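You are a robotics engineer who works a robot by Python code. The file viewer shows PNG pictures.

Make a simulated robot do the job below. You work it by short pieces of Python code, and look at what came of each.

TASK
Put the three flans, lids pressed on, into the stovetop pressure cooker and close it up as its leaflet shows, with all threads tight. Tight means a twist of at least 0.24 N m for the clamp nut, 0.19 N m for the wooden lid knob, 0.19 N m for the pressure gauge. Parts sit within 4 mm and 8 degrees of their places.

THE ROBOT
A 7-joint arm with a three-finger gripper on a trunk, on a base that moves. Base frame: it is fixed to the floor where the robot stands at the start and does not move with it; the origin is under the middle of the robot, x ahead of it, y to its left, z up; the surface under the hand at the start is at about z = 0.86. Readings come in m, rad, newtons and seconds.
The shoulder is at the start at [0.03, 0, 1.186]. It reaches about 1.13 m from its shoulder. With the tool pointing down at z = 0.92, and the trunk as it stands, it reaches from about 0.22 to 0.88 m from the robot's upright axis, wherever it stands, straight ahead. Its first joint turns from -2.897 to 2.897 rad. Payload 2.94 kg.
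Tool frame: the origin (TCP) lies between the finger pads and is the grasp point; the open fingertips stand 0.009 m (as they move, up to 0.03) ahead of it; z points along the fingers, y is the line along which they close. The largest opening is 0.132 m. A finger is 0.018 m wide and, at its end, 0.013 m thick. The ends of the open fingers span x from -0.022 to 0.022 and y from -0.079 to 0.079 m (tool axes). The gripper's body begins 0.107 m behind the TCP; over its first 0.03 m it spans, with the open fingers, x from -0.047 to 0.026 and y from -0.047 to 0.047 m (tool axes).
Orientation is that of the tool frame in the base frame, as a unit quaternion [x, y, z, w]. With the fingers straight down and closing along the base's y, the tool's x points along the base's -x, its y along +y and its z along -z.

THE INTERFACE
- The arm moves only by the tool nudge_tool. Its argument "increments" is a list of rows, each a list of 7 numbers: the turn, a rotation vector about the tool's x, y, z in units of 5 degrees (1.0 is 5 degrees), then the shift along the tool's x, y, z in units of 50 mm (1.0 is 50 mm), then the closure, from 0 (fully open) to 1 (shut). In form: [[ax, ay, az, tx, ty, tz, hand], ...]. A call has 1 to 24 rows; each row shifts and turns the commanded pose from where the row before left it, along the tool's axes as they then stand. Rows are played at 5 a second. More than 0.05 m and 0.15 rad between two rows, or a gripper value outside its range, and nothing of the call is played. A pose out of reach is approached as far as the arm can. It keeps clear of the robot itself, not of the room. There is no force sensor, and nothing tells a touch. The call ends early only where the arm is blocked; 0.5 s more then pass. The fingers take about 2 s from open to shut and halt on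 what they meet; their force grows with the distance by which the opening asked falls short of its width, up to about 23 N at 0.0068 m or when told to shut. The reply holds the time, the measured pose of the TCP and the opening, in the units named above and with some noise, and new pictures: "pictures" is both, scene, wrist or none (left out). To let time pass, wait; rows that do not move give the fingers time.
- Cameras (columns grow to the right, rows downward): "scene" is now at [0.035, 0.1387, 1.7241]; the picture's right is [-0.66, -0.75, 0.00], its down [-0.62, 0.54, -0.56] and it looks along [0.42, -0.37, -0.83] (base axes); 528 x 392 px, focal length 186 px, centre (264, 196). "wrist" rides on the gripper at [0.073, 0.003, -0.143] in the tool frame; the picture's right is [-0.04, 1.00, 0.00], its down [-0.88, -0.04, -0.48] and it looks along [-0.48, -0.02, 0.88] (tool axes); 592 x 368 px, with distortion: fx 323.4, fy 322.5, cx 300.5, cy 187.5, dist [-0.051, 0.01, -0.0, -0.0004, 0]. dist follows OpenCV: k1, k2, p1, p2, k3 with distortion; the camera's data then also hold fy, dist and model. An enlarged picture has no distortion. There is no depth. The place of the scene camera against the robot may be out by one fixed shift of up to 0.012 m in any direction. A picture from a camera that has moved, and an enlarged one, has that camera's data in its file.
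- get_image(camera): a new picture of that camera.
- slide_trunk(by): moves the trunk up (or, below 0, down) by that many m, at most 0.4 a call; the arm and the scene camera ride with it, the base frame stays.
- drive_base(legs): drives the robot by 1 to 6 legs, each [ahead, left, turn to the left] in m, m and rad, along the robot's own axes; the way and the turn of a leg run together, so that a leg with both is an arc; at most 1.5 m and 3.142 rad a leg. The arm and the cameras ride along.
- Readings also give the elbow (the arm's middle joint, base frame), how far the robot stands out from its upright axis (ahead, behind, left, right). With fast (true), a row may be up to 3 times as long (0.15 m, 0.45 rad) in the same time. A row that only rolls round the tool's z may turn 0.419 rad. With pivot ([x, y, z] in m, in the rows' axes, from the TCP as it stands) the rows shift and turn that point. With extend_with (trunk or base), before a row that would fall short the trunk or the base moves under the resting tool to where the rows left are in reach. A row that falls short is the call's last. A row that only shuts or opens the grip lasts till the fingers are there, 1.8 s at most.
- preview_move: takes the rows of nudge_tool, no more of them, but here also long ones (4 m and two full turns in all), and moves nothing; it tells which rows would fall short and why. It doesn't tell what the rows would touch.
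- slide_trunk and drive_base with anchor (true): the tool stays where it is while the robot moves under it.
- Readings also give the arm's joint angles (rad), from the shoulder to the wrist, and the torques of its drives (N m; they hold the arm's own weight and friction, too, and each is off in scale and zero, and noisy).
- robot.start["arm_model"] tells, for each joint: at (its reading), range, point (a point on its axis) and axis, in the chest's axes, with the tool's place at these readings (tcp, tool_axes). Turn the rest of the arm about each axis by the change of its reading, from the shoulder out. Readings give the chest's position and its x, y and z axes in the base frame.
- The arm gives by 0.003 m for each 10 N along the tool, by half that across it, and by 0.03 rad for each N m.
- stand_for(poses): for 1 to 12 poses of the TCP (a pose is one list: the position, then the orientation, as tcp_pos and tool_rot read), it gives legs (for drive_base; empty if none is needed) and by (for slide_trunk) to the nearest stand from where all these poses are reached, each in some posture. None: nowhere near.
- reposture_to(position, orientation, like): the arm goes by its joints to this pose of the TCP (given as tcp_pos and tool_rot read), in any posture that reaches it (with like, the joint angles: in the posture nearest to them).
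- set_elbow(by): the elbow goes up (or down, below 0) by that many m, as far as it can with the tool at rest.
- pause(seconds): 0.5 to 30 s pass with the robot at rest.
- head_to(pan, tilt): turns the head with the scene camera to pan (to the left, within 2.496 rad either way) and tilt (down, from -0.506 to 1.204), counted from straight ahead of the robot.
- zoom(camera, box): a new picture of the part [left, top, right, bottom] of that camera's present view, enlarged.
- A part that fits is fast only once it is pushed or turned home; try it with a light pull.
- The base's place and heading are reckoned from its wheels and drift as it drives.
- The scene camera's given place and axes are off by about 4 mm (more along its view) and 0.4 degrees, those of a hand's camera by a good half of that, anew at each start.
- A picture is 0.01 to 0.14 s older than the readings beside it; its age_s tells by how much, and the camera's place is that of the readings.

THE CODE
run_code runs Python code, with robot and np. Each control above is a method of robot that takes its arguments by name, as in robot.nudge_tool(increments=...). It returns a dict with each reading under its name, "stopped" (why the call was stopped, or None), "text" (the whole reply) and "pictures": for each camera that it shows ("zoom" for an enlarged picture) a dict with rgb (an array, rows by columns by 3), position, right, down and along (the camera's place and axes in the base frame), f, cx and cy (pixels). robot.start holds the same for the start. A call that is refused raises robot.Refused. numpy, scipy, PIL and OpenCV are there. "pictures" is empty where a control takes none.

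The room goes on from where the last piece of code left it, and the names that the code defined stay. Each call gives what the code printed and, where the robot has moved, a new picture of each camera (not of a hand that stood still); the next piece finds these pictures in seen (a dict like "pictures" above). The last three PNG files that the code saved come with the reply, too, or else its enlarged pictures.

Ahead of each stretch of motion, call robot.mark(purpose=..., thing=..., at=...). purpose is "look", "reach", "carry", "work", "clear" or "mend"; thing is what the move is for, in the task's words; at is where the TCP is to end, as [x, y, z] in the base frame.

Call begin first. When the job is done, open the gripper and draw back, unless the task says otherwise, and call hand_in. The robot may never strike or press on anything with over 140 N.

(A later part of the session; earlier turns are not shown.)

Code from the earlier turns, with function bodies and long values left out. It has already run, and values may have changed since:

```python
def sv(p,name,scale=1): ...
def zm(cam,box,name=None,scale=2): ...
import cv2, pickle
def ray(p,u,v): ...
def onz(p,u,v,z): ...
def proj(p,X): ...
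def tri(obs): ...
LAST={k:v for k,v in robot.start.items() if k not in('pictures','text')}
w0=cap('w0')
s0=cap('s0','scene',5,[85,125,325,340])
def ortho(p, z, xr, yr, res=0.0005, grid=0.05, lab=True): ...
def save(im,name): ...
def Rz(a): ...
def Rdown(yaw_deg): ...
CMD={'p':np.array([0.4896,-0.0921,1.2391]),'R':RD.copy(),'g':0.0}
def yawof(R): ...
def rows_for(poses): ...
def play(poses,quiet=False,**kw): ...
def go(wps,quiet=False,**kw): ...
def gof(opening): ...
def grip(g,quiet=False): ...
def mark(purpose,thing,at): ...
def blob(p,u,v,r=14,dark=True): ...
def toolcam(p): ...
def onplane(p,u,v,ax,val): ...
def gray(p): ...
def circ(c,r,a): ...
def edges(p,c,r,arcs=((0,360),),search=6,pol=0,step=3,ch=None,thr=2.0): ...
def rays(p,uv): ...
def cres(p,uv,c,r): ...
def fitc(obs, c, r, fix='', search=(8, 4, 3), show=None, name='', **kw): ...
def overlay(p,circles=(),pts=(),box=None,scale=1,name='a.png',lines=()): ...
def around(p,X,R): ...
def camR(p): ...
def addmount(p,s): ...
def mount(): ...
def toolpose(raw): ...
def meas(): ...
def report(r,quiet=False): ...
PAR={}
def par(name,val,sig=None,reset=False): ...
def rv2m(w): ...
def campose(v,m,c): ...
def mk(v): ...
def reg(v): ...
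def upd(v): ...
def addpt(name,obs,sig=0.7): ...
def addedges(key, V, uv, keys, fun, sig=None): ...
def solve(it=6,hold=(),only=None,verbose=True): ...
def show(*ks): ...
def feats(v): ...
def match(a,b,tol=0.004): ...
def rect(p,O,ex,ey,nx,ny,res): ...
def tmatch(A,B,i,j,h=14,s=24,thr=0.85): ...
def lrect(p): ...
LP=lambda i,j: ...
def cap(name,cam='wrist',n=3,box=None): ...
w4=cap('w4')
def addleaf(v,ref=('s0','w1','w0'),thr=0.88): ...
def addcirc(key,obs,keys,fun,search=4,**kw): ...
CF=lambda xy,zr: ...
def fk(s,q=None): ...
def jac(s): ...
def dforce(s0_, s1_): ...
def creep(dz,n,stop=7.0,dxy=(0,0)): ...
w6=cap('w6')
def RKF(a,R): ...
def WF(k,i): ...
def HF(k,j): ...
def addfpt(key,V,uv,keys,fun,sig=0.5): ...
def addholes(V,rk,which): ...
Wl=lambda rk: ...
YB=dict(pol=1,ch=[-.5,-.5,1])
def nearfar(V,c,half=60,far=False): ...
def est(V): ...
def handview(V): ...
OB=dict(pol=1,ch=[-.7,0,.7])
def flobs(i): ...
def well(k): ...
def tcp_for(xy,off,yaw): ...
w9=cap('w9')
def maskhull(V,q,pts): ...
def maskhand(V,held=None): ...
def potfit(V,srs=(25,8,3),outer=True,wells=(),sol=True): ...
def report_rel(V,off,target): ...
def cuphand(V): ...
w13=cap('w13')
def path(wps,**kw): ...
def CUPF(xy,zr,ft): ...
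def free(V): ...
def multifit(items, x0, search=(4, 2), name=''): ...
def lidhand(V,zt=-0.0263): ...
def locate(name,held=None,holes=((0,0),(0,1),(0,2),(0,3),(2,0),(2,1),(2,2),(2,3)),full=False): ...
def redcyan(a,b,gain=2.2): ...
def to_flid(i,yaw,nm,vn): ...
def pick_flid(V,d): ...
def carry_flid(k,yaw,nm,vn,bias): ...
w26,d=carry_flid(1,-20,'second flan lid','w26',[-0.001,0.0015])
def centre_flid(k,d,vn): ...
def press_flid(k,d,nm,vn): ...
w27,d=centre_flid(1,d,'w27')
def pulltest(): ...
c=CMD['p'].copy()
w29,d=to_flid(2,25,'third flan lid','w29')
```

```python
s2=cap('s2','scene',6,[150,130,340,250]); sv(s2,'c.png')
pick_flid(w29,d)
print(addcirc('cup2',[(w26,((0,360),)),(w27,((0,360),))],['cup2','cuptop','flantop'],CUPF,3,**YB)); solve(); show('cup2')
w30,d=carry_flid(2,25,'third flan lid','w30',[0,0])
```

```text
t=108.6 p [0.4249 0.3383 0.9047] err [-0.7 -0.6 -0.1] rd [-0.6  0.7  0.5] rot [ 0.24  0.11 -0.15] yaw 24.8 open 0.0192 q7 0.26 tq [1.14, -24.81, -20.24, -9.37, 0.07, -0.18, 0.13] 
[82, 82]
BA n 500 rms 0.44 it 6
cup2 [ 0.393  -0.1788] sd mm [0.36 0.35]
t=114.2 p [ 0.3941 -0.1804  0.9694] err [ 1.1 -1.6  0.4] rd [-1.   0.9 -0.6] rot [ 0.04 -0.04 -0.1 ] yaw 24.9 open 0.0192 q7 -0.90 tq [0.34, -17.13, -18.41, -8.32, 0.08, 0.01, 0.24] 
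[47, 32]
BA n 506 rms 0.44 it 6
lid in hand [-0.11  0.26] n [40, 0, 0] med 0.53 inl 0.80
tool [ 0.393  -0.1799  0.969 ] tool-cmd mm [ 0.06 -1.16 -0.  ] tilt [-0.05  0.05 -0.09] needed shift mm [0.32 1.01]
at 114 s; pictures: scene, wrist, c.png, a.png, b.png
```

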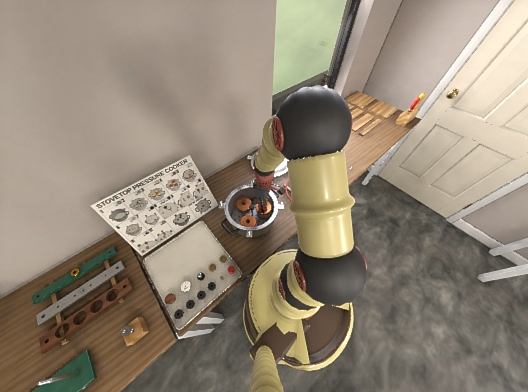

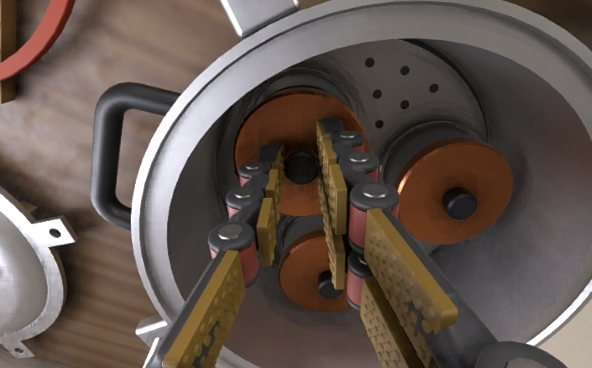

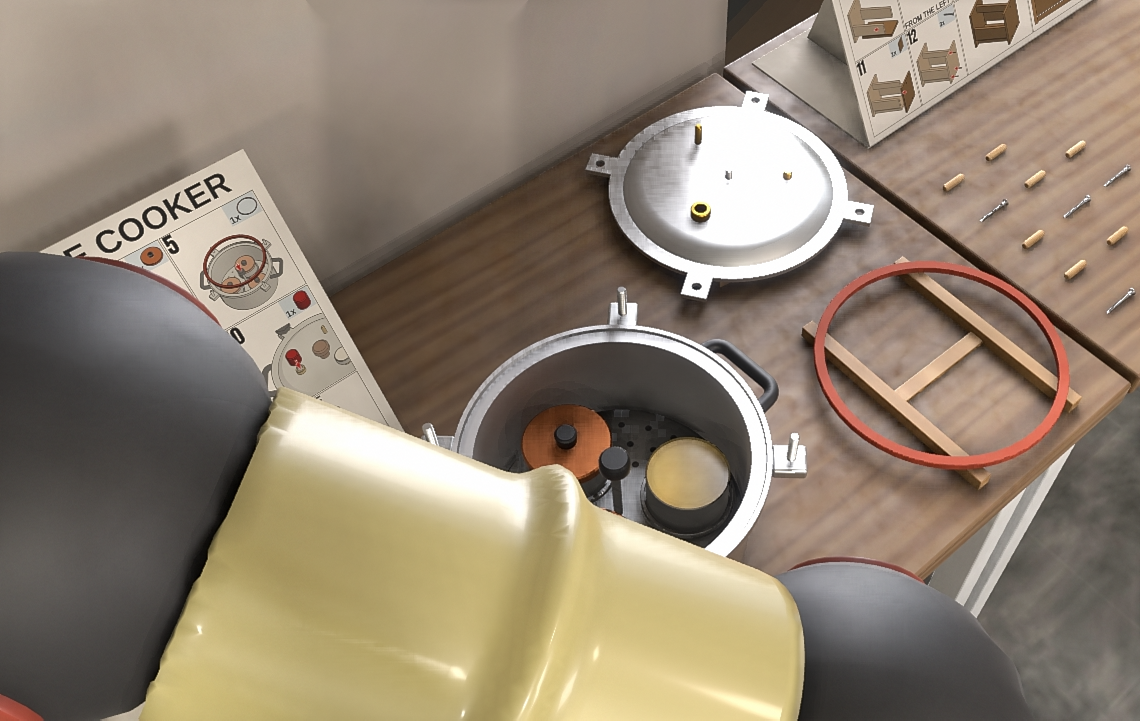

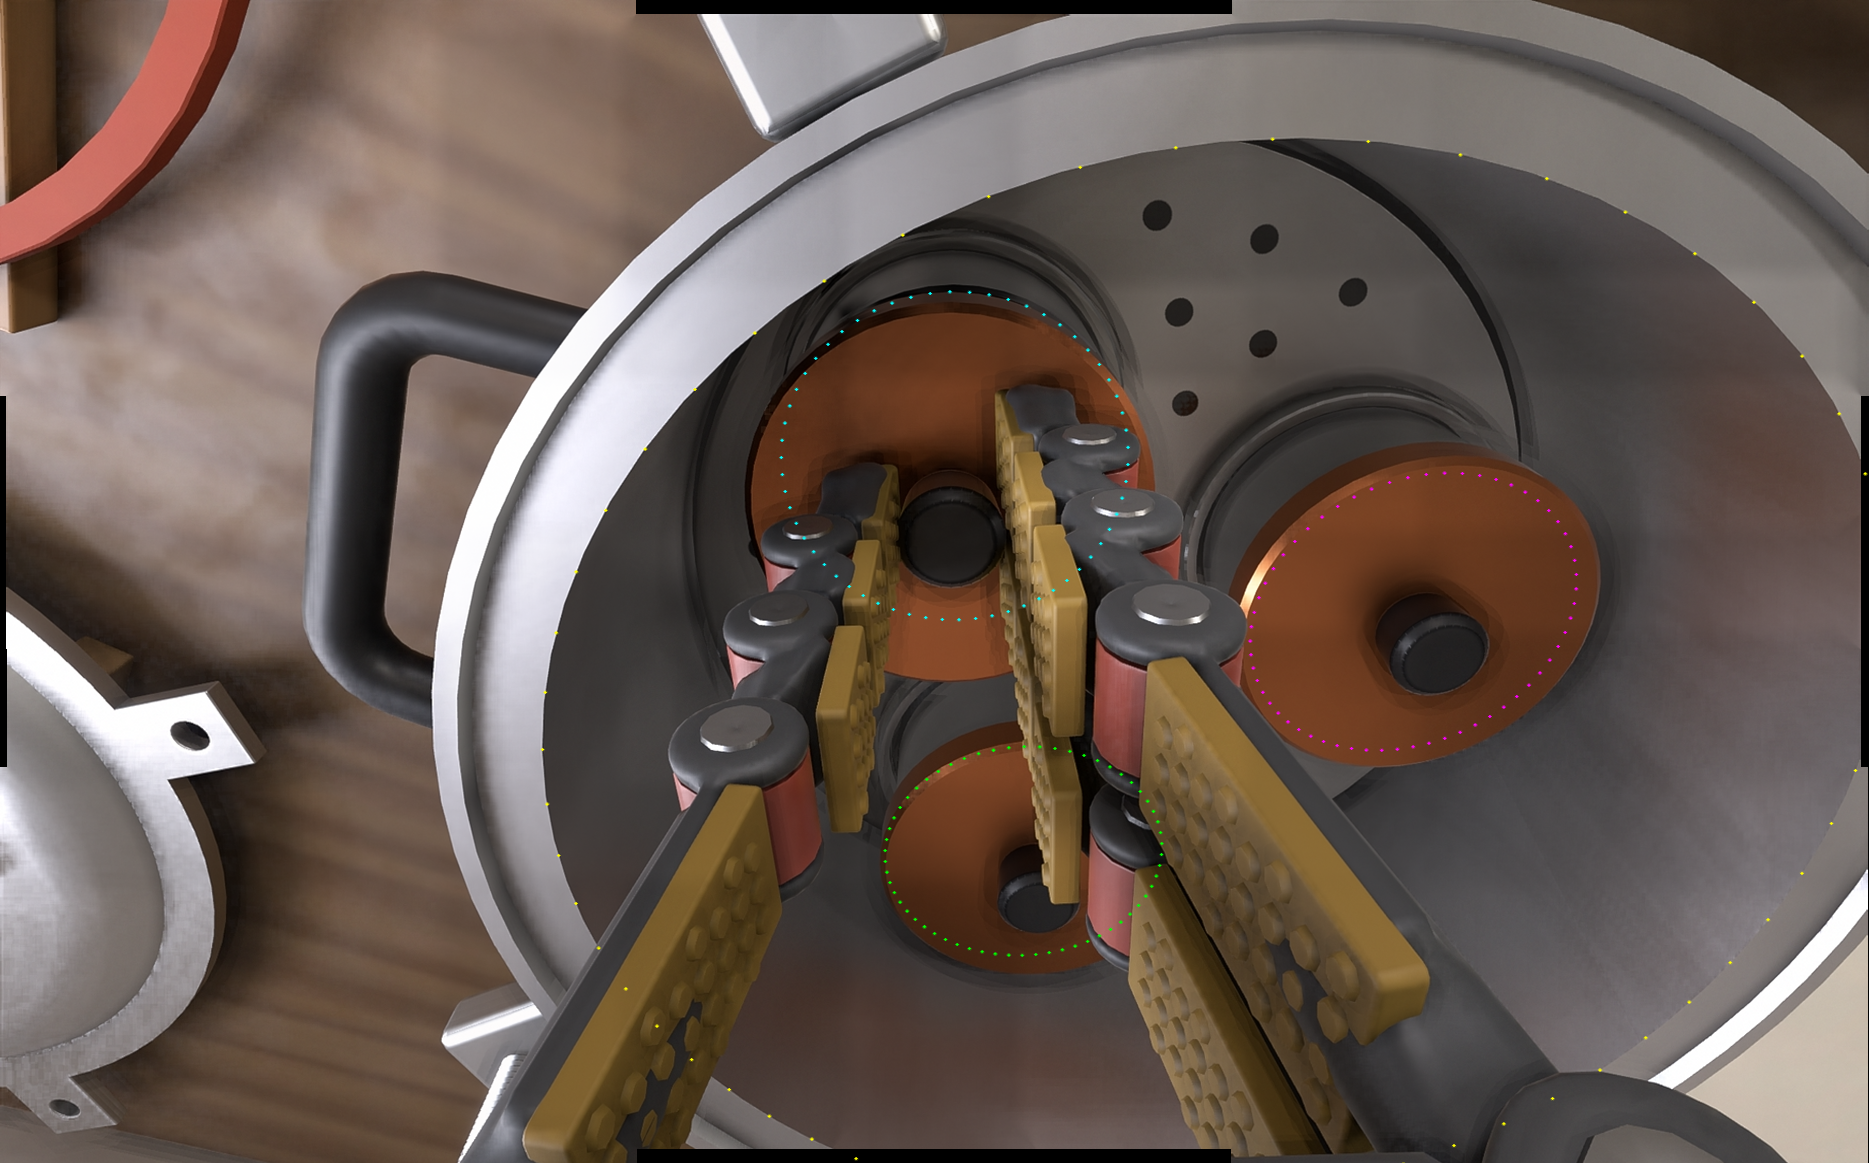

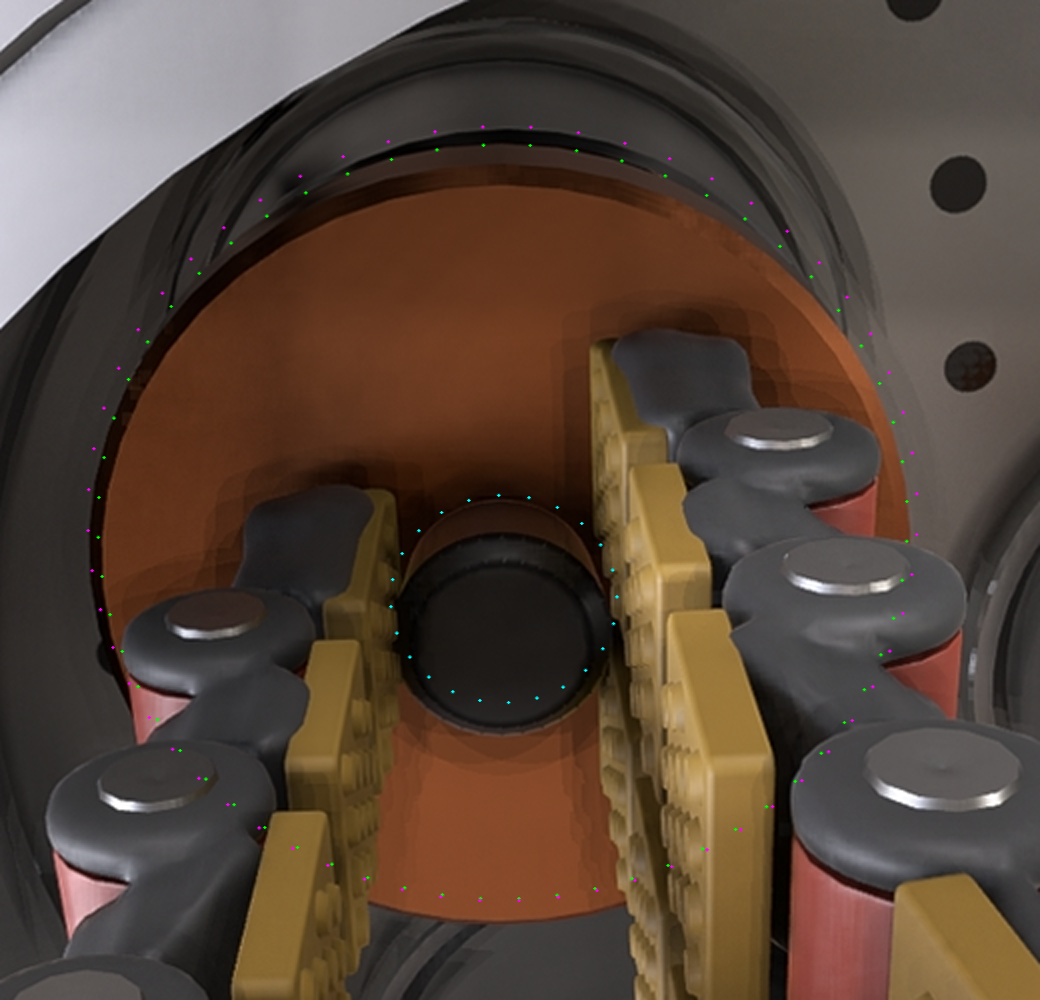

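```python
LIDX0=[0.0032,0.0]
def lidhand(V,zt=-0.0263):
    h=free(V)
    return multifit([(h,((110,270),),zt,0.0374,{}),(h,((-14,20),),zt-0.0015,0.0386,OB),(h,((-60,60),),zt+0.0098,0.0100,dict(pol=1))],LIDX0,name='lid in hand')
for zt in(-0.0265,-0.0275,-0.0285): o=lidhand(w30,zt)
o=lidhand(w30,-0.0275); d=report_rel(w30,[o[0],o[1],-0.037],PAR['cup2'])
overlay(free(w30),[[*o,-0.0275,0.0374],[*o,-0.029,0.0386],[*o,-0.0177,0.01]],box=[700,220,1220,720],scale=2,name='b.png')
```

```text
lid in hand [3.01 0.22] n [39, 0, 36] med 0.59 inl 0.75
lid in hand [ 3.37 -0.07] n [50, 11, 40] med 0.27 inl 0.87
lid in hand [ 3.7  -0.17] n [50, 11, 40] med 0.45 inl 0.98
lid in hand [ 3.37 -0.07] n [50, 11, 40] med 0.27 inl 0.87
tool [ 0.393  -0.1799  0.969 ] tool-cmd mm [ 0.06 -1.16 -0.  ] tilt [-0.05  0.05 -0.09] needed shift mm [-2.98 -0.16]
at 114 s; pictures: b.png
```

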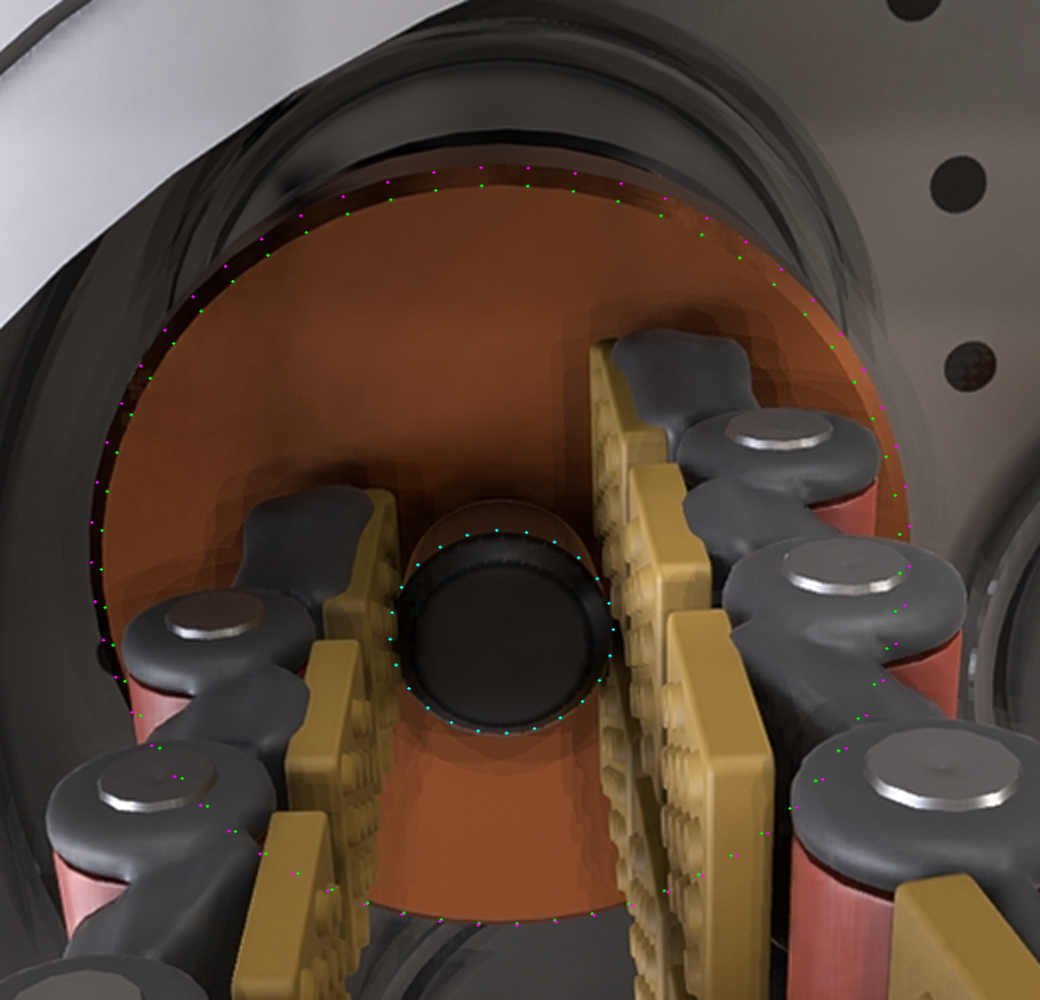

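```python
c=CMD['p']+[d[0]*0.85,d[1],0]; go([[c[0],c[1],0.9656]],v=0.005)
ALLH=[(k_,j) for k_ in range(3) for j in range(4)]
w31=locate('w31',(0.043,-0.025,-0.039),holes=ALLH); o=lidhand(w31,-0.0275); d=report_rel(w31,[o[0],o[1],-0.037],PAR['cup2'])
if np.hypot(*d)<0.0013: w32=press_flid(2,d,'third flan lid','w32')
```

```text
t=114.9 p [ 0.3915 -0.1803  0.9648] err [ 1.1 -1.3 -0.8] rd [-1.9  1.   1.3] rot [-0.06  0.06 -0.1 ] yaw 24.9 open 0.0192 q7 -0.90 tq [1.12, -16.84, -17.84, -8.93, 0.04, -0.01, 0.21] 
[43, 37]
BA n 6 rms 0.44 it 4
lid in hand [ 3.38 -0.06] n [50, 11, 40] med 0.28 inl 0.87
tool [ 0.3903 -0.1797  0.9663] tool-cmd mm [-0.17 -0.74  0.71] tilt [-0.05  0.02 -0.11] needed shift mm [-0.24 -0.42]
t=116.6 p [ 0.3918 -0.1806  0.9535] err [ 1.6 -1.3 11. ] rd [-1.3  0.7  0.8] rot [-0.16 -0.16  0.01] yaw 25.0 open 0.0192 q7 -0.90 tq [-0.94, -7.92, -8.89, -3.87, 0.13, -0.79, 0.31] 
dF [-3.7803 -2.3964 24.7662]
[35, 30]
BA n 6 rms 0.53 it 3
lid in hand [2.74 0.02] n [44, 11, 40] med 0.44 inl 0.91
tool [ 0.391  -0.1803  0.954 ] tool-cmd mm [ 0.7  -1.01 11.52] tilt [-0.11 -0.12 -0.  ] needed shift mm [-0.4   0.41]
at 117 s; pictures: scene, wrist, b.png
```

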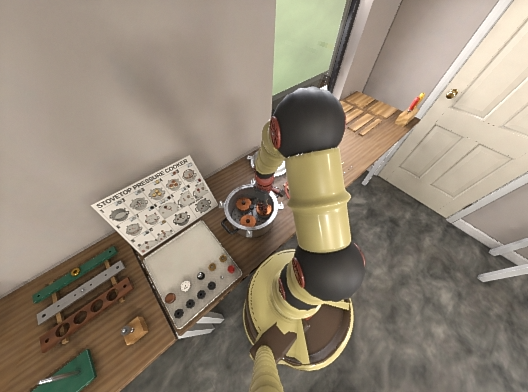

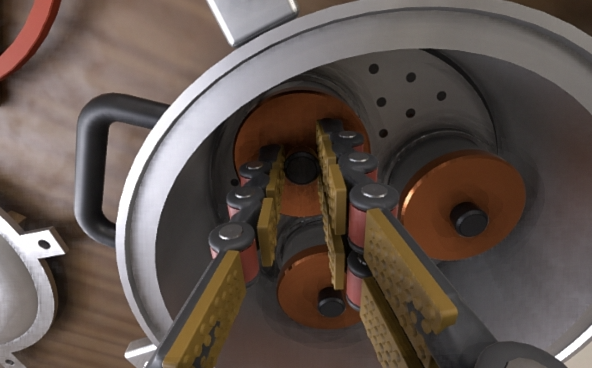

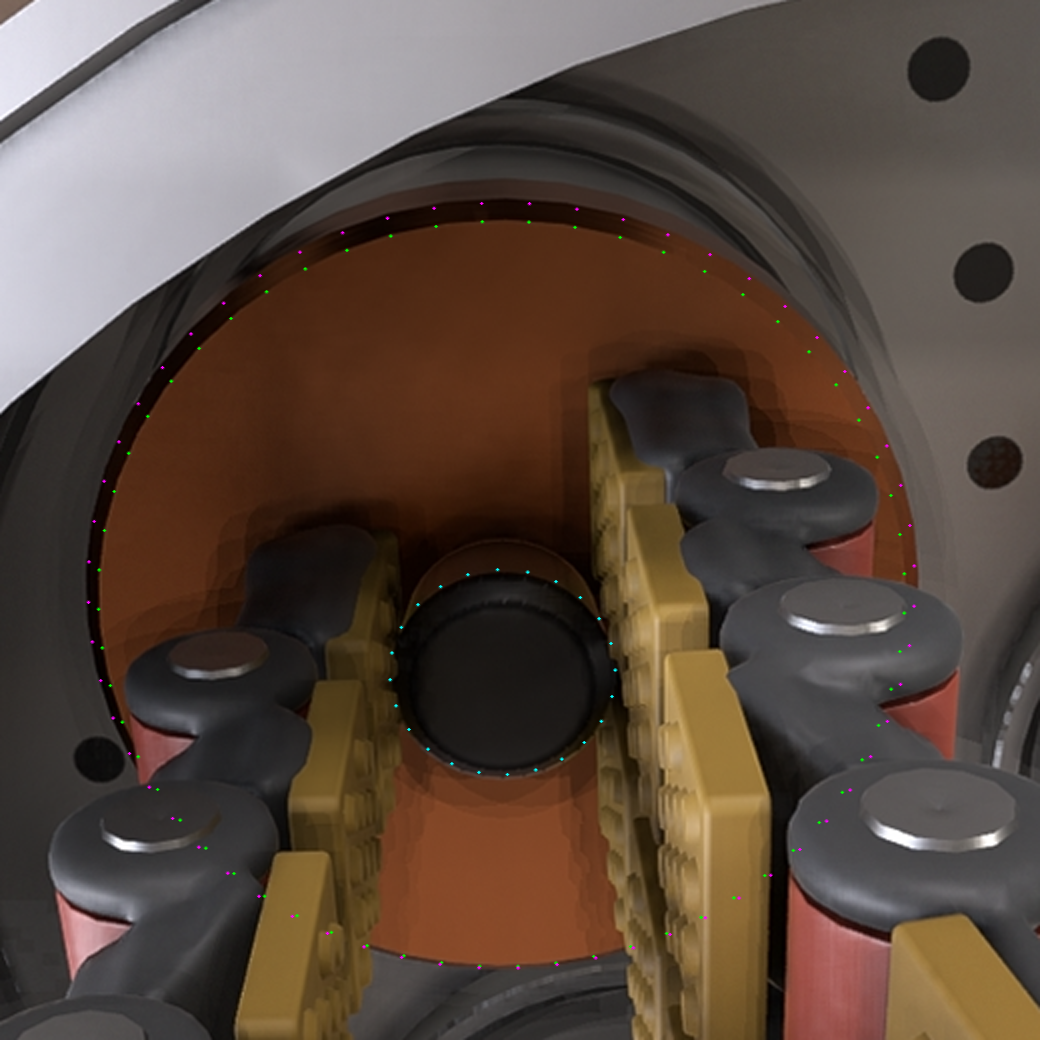

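```python
pulltest()
# scene view s2 against pot and lid points
potfit(s2,srs=(8,4,3),sol=False); 
addpt('lidNL',[('s2',696.5,285.5)],1.0); addpt('lidFL',[('s2',600,162.5)],1.0); addpt('lidFR',[('s2',755.5,100)],1.0); addpt('stFR',[('s2',622,290.5)],1.0)
solve()
par('gask',[0.345,-0.458]); par('g_in',[0.888,0.113]); par('g_out',[0.888,0.122])
X=[onz(s2,u,v,0.888) for u,v in [(820,355),(1065,380),(930,266),(955,463)]]; print(X)
A=np.array([[2*x[0],2*x[1],1] for x in X]); b=np.array([x[0]**2+x[1]**2 for x in X]); s=np.linalg.lstsq(A,b,rcond=None)[0]; print(s[:2],np.sqrt(s[2]+s[0]**2+s[1]**2)); PAR['gask']=s[:2].copy()
cs=[CF(PAR['gask'],PAR['g_in']),CF(PAR['gask'],PAR['g_out'])]
overlay(s2,cs,box=[780,230,1120,510],scale=3,name='b.png'); overlay(w4,cs,box=[0,0,450,450],scale=2,name='c.png')
```

```text
t=117.9 p [ 0.3891 -0.1807  0.9567] err [-1.2 -1.4 -1.8] rd [0.1 0.2 1.4] rot [-0.03  0.12 -0.12] yaw 24.9 open 0.0192 q7 -0.90 tq [-0.08, -18.06, -19.06, -9.25, -0.06, 0.07, 0.28] 
[80, 74]
BA n 524 rms 0.45 it 6
[array([ 0.423 , -0.3731,  0.888 ]), array([ 0.2524, -0.5261,  0.888 ]), array([ 0.4291, -0.5358,  0.888 ]), array([ 0.2602, -0.3792,  0.888 ])]
[ 0.3447 -0.4574] 0.11509401859643252
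at 118 s; pictures: scene, wrist, a.png, b.png, c.png
```

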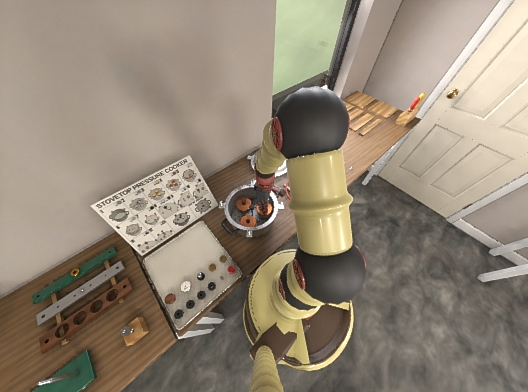

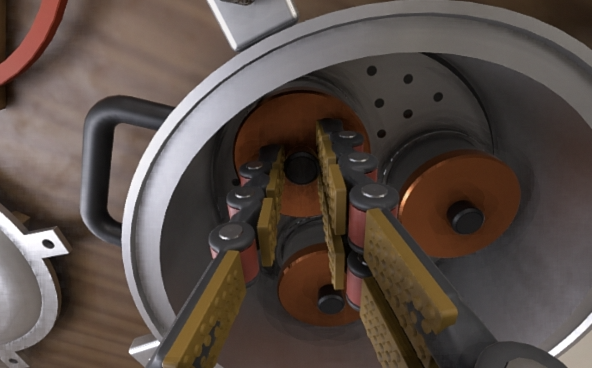

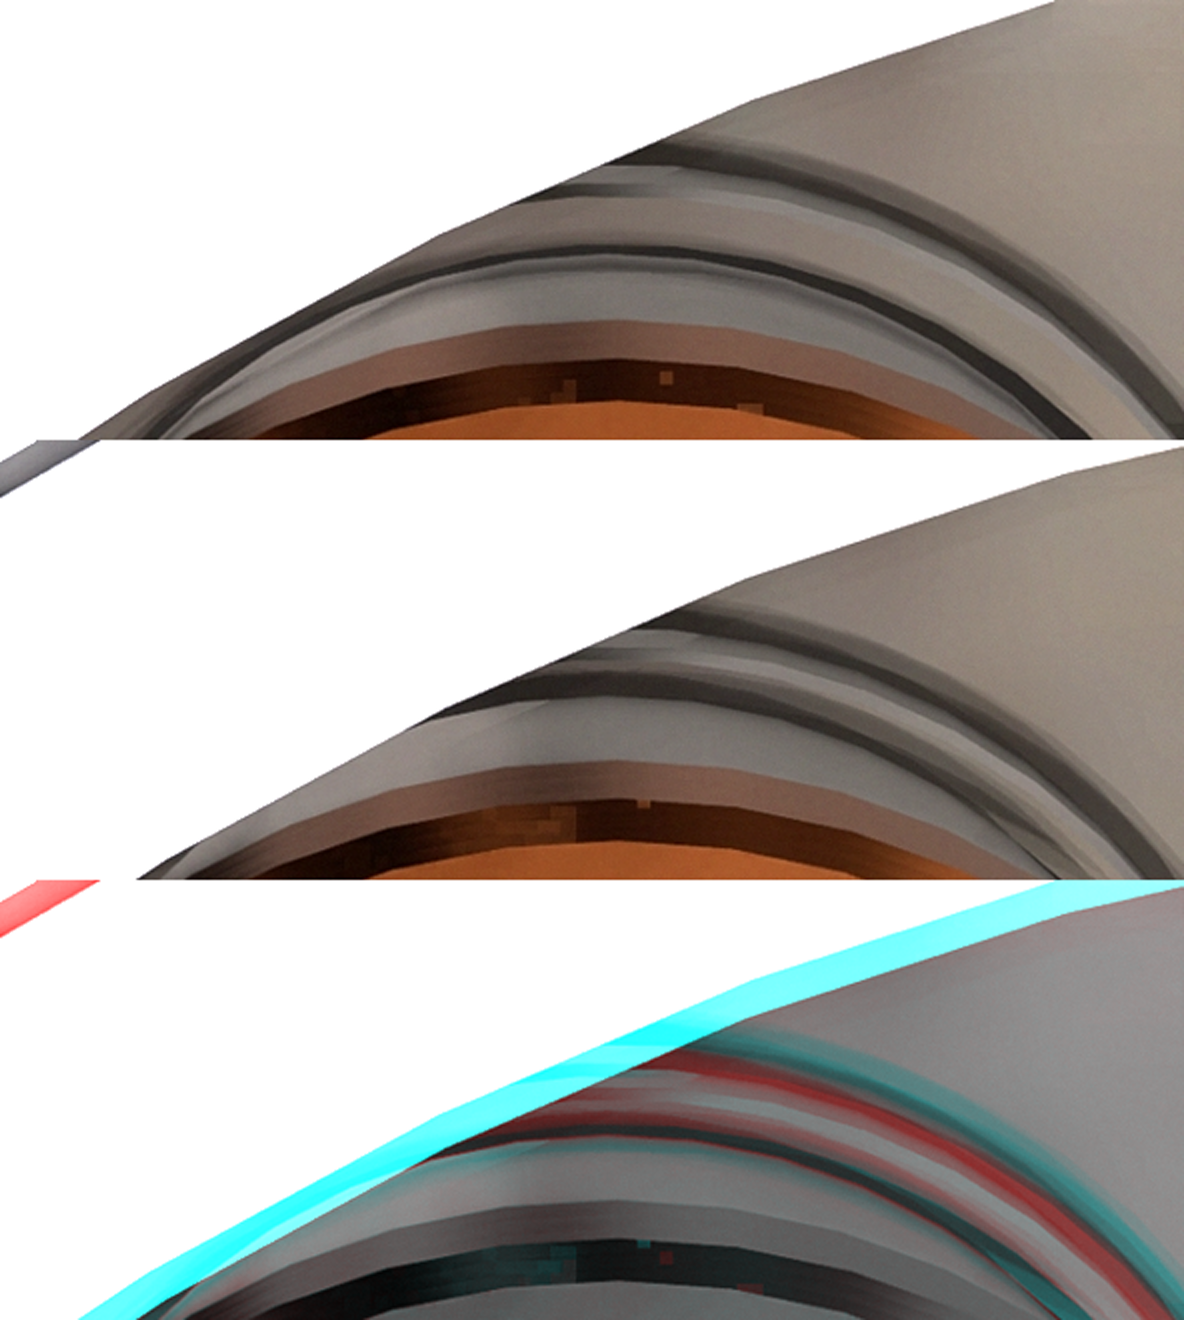

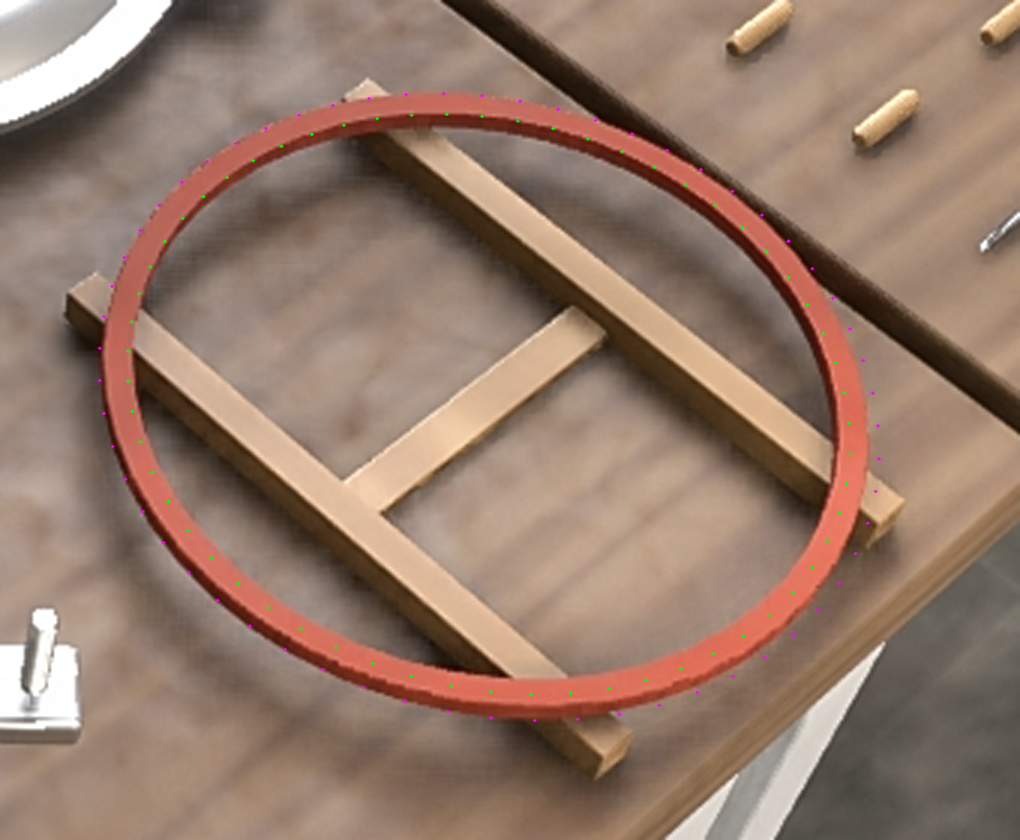

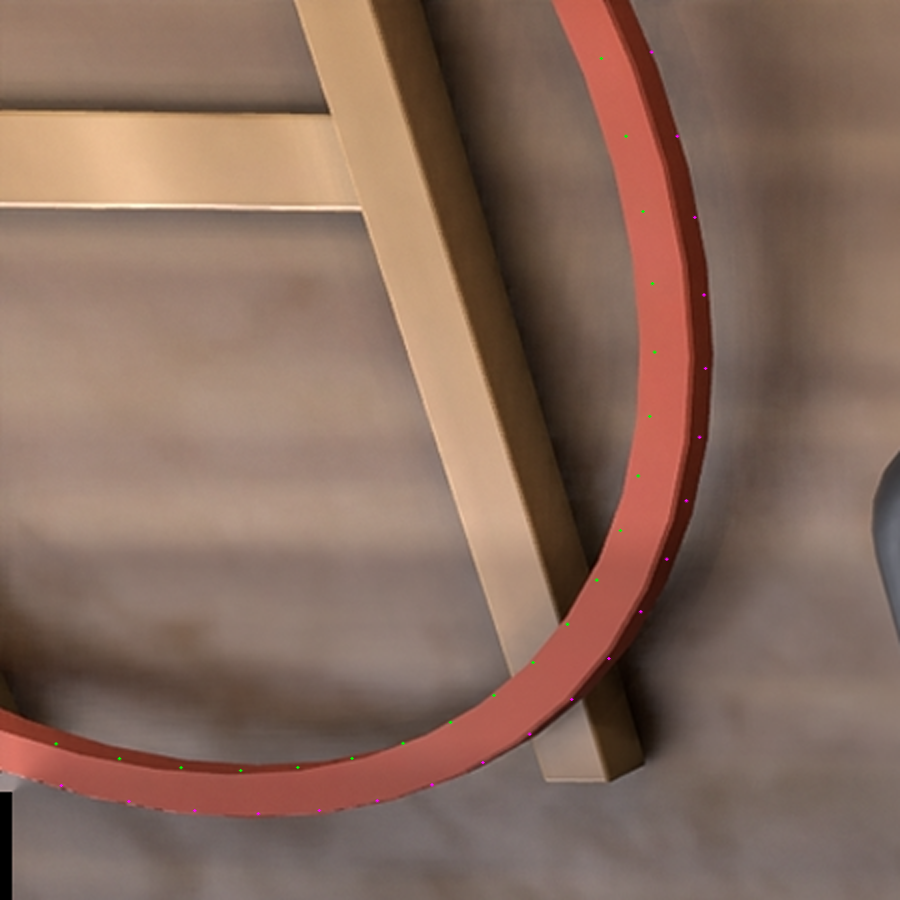

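```python
c=CMD['p'].copy(); go([[c[0]+0.0007,c[1]+0.0003,0.9541]],v=0.008)
mark('clear','third flan lid',CMD['p']+[0,0,0.12])
grip(gof(0.031))
RB=dict(ch=[1,-1,0])
PAR['g_in'][:]=[0.888,0.1115]; PAR['g_out'][:]=[0.888,0.1205]; par('g_bot',[0.883]); PAR['gask'][:]=[0.3465,-0.457]
def GB(xy,a,b): return (xy[0],xy[1],b[0],a[1])
gv=[w0,w4,s2,s0]
for sr in (7,4,2):
    n=[addcirc('g_out',[nearfar(V,PAR['gask'],60,True) for V in (w0,w4,s2)],['gask','g_out'],CF,sr,pol=-1,**RB),
     addcirc('g_in',[nearfar(V,PAR['gask'],60) for V in (w0,w4,s2,w30)],['gask','g_in'],CF,sr,pol=1,**RB),
     addcirc('g_ob',[nearfar(V,PAR['gask'],50) for V in (w0,w4,s2,w30)],['gask','g_out','g_bot'],GB,sr,pol=-1,**RB),
     addcirc('g_ib',[nearfar(V,PAR['gask'],60,True) for V in (w0,w4,s2)],['gask','g_in','g_bot'],GB,sr,pol=1,**RB)]
    print(n); solve()
show('gask','g_in','g_out','g_bot','pot','pot_in','pot_out')
lip=fitc([w9,w13,w26],[*PAR['pot'],PAR['pot_out'][0]],0.1228,fix='xyz',name='lip inner top',pol=1,search=(10,5,3))
cs=[CF(PAR['gask'],PAR['g_in']),CF(PAR['gask'],PAR['g_out']),GB(PAR['gask'],PAR['g_out'],PAR['g_bot'])]
overlay(w30,cs,box=[0,0,300,330],scale=3,name='b.png')
overlay(w6,[lip,[*PAR['pot'],PAR['pot_in'][0],lip[3]],[*PAR['pot'],PAR['pot_in'][0],0.1215],CF(PAR['pot'],PAR['pot_out'])],box=[700,980,1250,1130],scale=3,name='c.png')
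overlay(w9,[lip,[*PAR['pot'],PAR['pot_in'][0],lip[3]],[*PAR['pot'],PAR['pot_in'][0],0.1215],CF(PAR['pot'],PAR['pot_out'])],box=[600,90,1250,350],scale=2.5,name='a.png')
```

```text
t=118.5 p [ 0.3909 -0.1786  0.9524] err [-0.   0.4 -1.7] rd [-0.6  0.2  1.4] rot [0.02 0.08 0.01] yaw 25.0 open 0.0192 q7 -0.90 tq [0.33, -18.27, -18.62, -9.56, -0.03, -0.13, 0.15] 
t=119.4 p [ 0.3907 -0.1801  0.9554] err [-0.3 -1.2  1.3] rd [-0.7  1.1 -1.1] rot [-0.05  0.09  0.06] yaw 25.1 open 0.0312 q7 -0.90 tq [0.22, -16.56, -17.33, -8.52, 0.15, 0.17, 0.27] 
[[0, 0, 40], [18, 18, 40, 0], [12, 18, 34, 12], [0, 0, 40]]
BA n 531 rms 0.52 it 6
[[0, 0, 40], [18, 24, 40, 7], [13, 19, 34, 12], [0, 0, 40]]
BA n 531 rms 0.51 it 6
[[0, 0, 40], [18, 24, 41, 10], [12, 21, 33, 12], [0, 0, 30]]
BA n 531 rms 0.46 it 6
gask [ 0.3482 -0.4614] sd mm [0.5  0.71]
g_in [0.8843 0.111 ] sd mm [2.47 0.18]
g_out [0.8835 0.1205] sd mm [2.47 0.2 ]
g_bot [0.8775] sd mm [2.46]
pot [ 0.4216 -0.1231] sd mm [0.31 0.31]
pot_in [0.9808 0.1107] sd mm [2.36 0.09]
pot_out [0.9838 0.1267] sd mm [2.36 0.1 ]
lip inner top c [ 0.4216 -0.1231  0.9838] r 0.1229 n [57, 38, 46] med|res| 0.26 px inl 1.00
at 119 s; pictures: scene, wrist, b.png, c.png, a.png
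```

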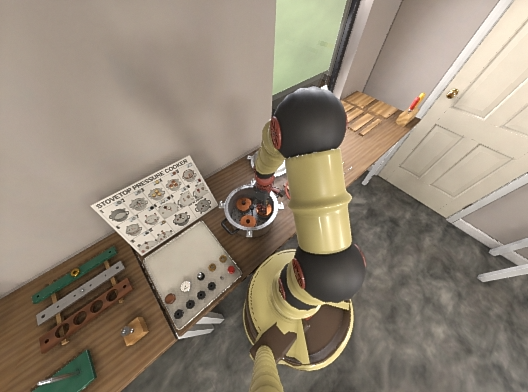

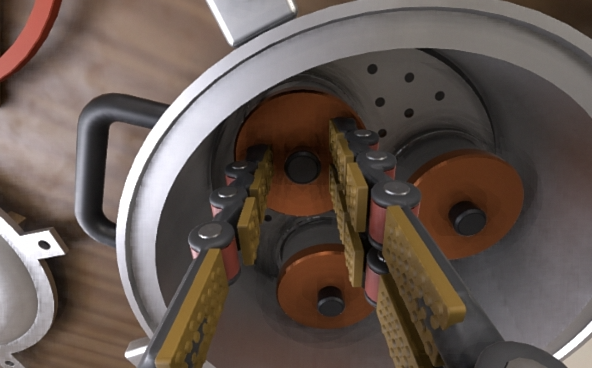

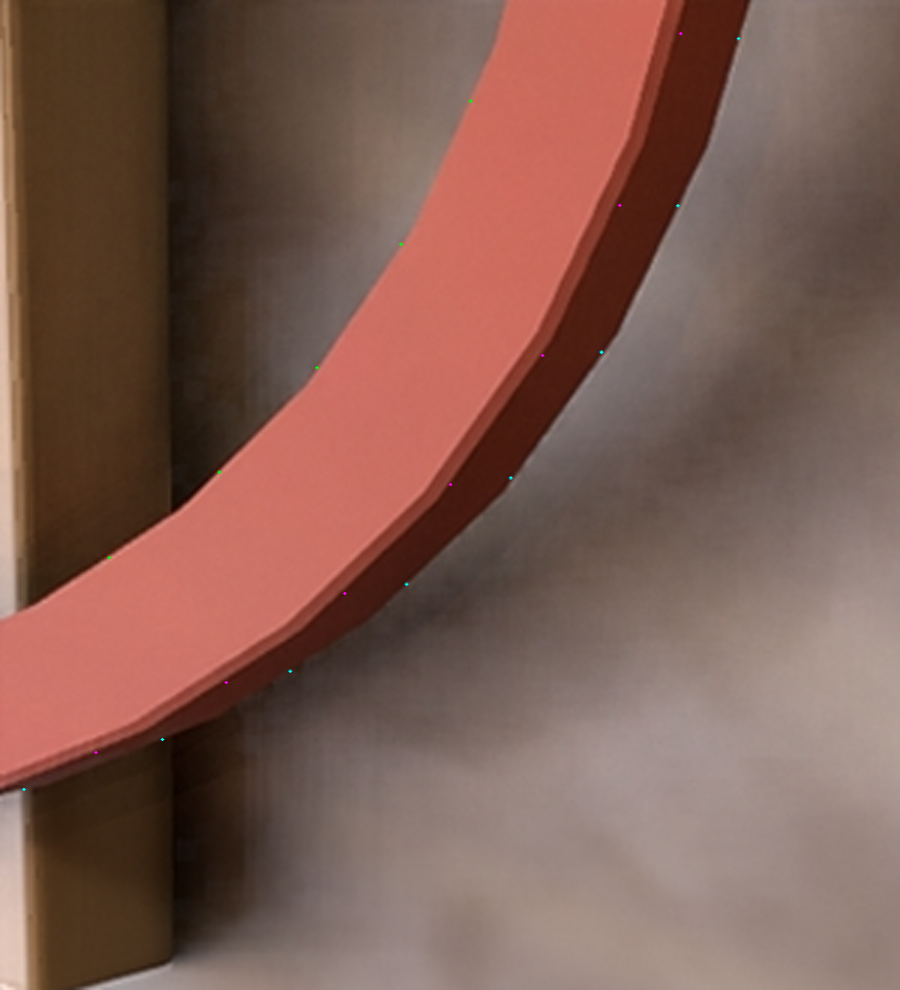

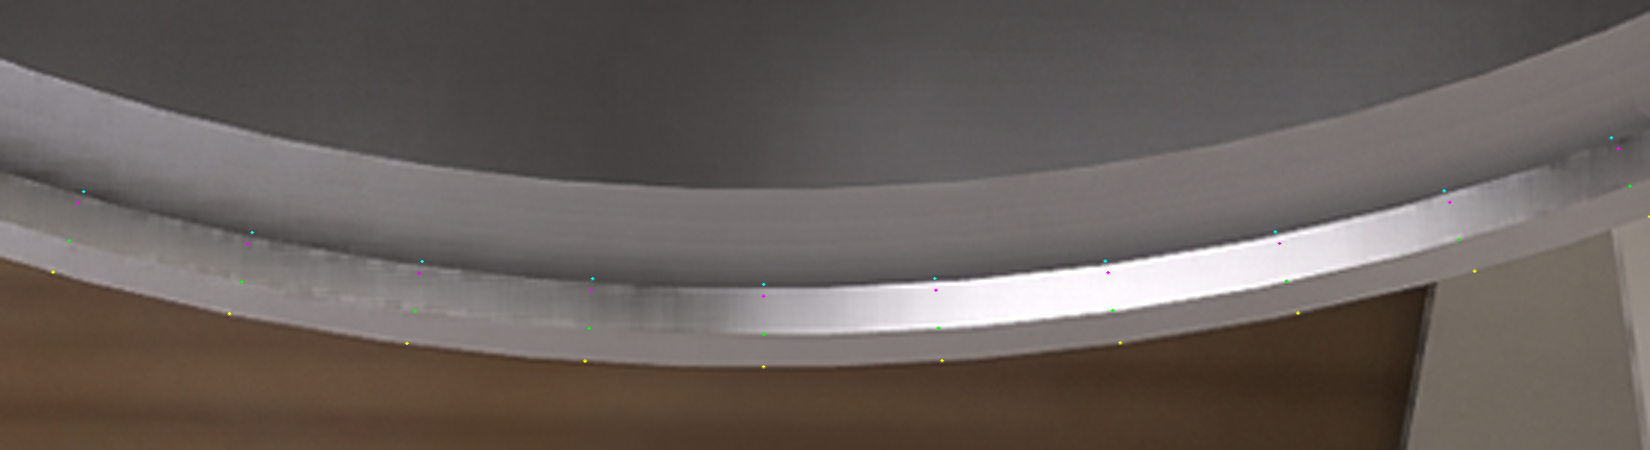

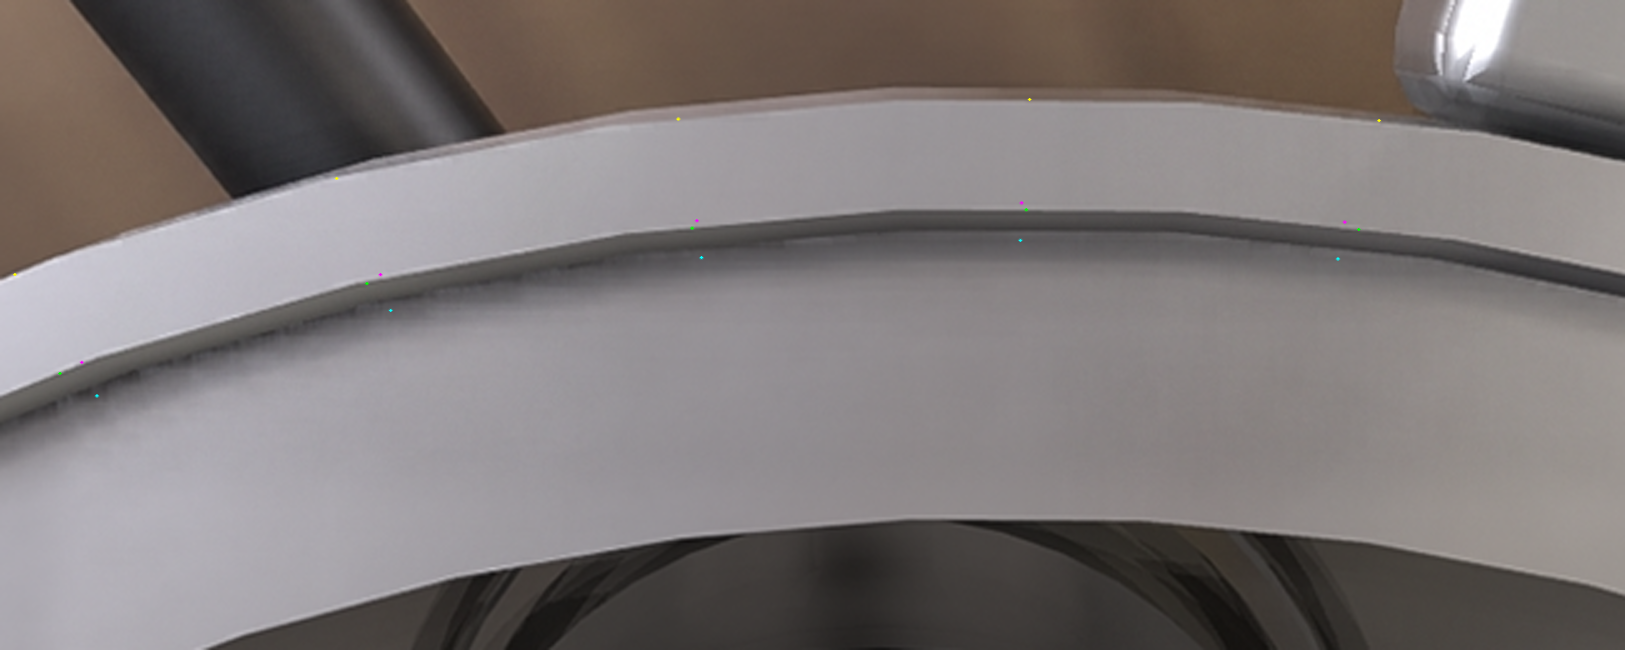

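```python
g=PAR['gask']; t=np.array([g[0],g[1]-0.1147]); c=CMD['p'].copy()
mark('reach','gasket',[t[0],t[1],0.9055])
go([[c[0],c[1],1.075],[t[0],t[1],1.05],[t[0],t[1],0.925]],R=Rdown(0),g=gof(0.028),v=0.04,blend=0.045,rspan=(0.25,0.85),gspan=(0.3,0.8))
w33=cap('w33'); maskhand(w33)
def gfit(V,srs=(12,4,2)):
    for sr in srs:
        n=[addcirc('g_out',[nearfar(V,PAR['gask'],180,True)],['gask','g_out'],CF,sr,pol=-1,**RB),
           addcirc('g_ib',[nearfar(V,PAR['gask'],100,True)],['gask','g_in','g_bot'],GB,sr,pol=1,**RB)]
        solve(only=['v_'+V['name']],verbose=False)
    print(n); solve()
gfit(w33); show('gask','g_in','g_out','g_bot','v_w33')
d=report_rel(w33,[0,0.1147],PAR['gask'])
cs=[CF(PAR['gask'],PAR['g_in']),CF(PAR['gask'],PAR['g_out']),GB(PAR['gask'],PAR['g_in'],PAR['g_bot'])]
overlay(w33,cs,name='a.png')
```

```text
t=123.6 p [ 0.3481 -0.5789  0.9252] err [-0.1 -2.8  0.2] rd [ 0.8 -0.1  0.6] rot [0.2  0.05 0.22] yaw 0.2 open 0.0283 q7 -1.07 tq [0.41, -31.79, -22.78, -11.23, 0.04, -0.01, 0.18] 
[[24], [10]]
BA n 537 rms 0.47 it 6
gask [ 0.3477 -0.4616] sd mm [0.45 0.51]
g_in [0.8841 0.1111] sd mm [2.41 0.15]
g_out [0.8833 0.1205] sd mm [2.4  0.15]
g_bot [0.8771] sd mm [2.4]
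v_w33 [0.24 1.11 0.62] [0.01  0.06  0.059] sd [0.52 0.43 0.45] [0.059 0.062 0.068]
tool [ 0.3494 -0.5786  0.9252] tool-cmd mm [ 1.19 -2.4   0.2 ] tilt [0.29 0.06 0.19] needed shift mm [-1.3   2.22]
at 124 s; pictures: scene, wrist, a.png
```

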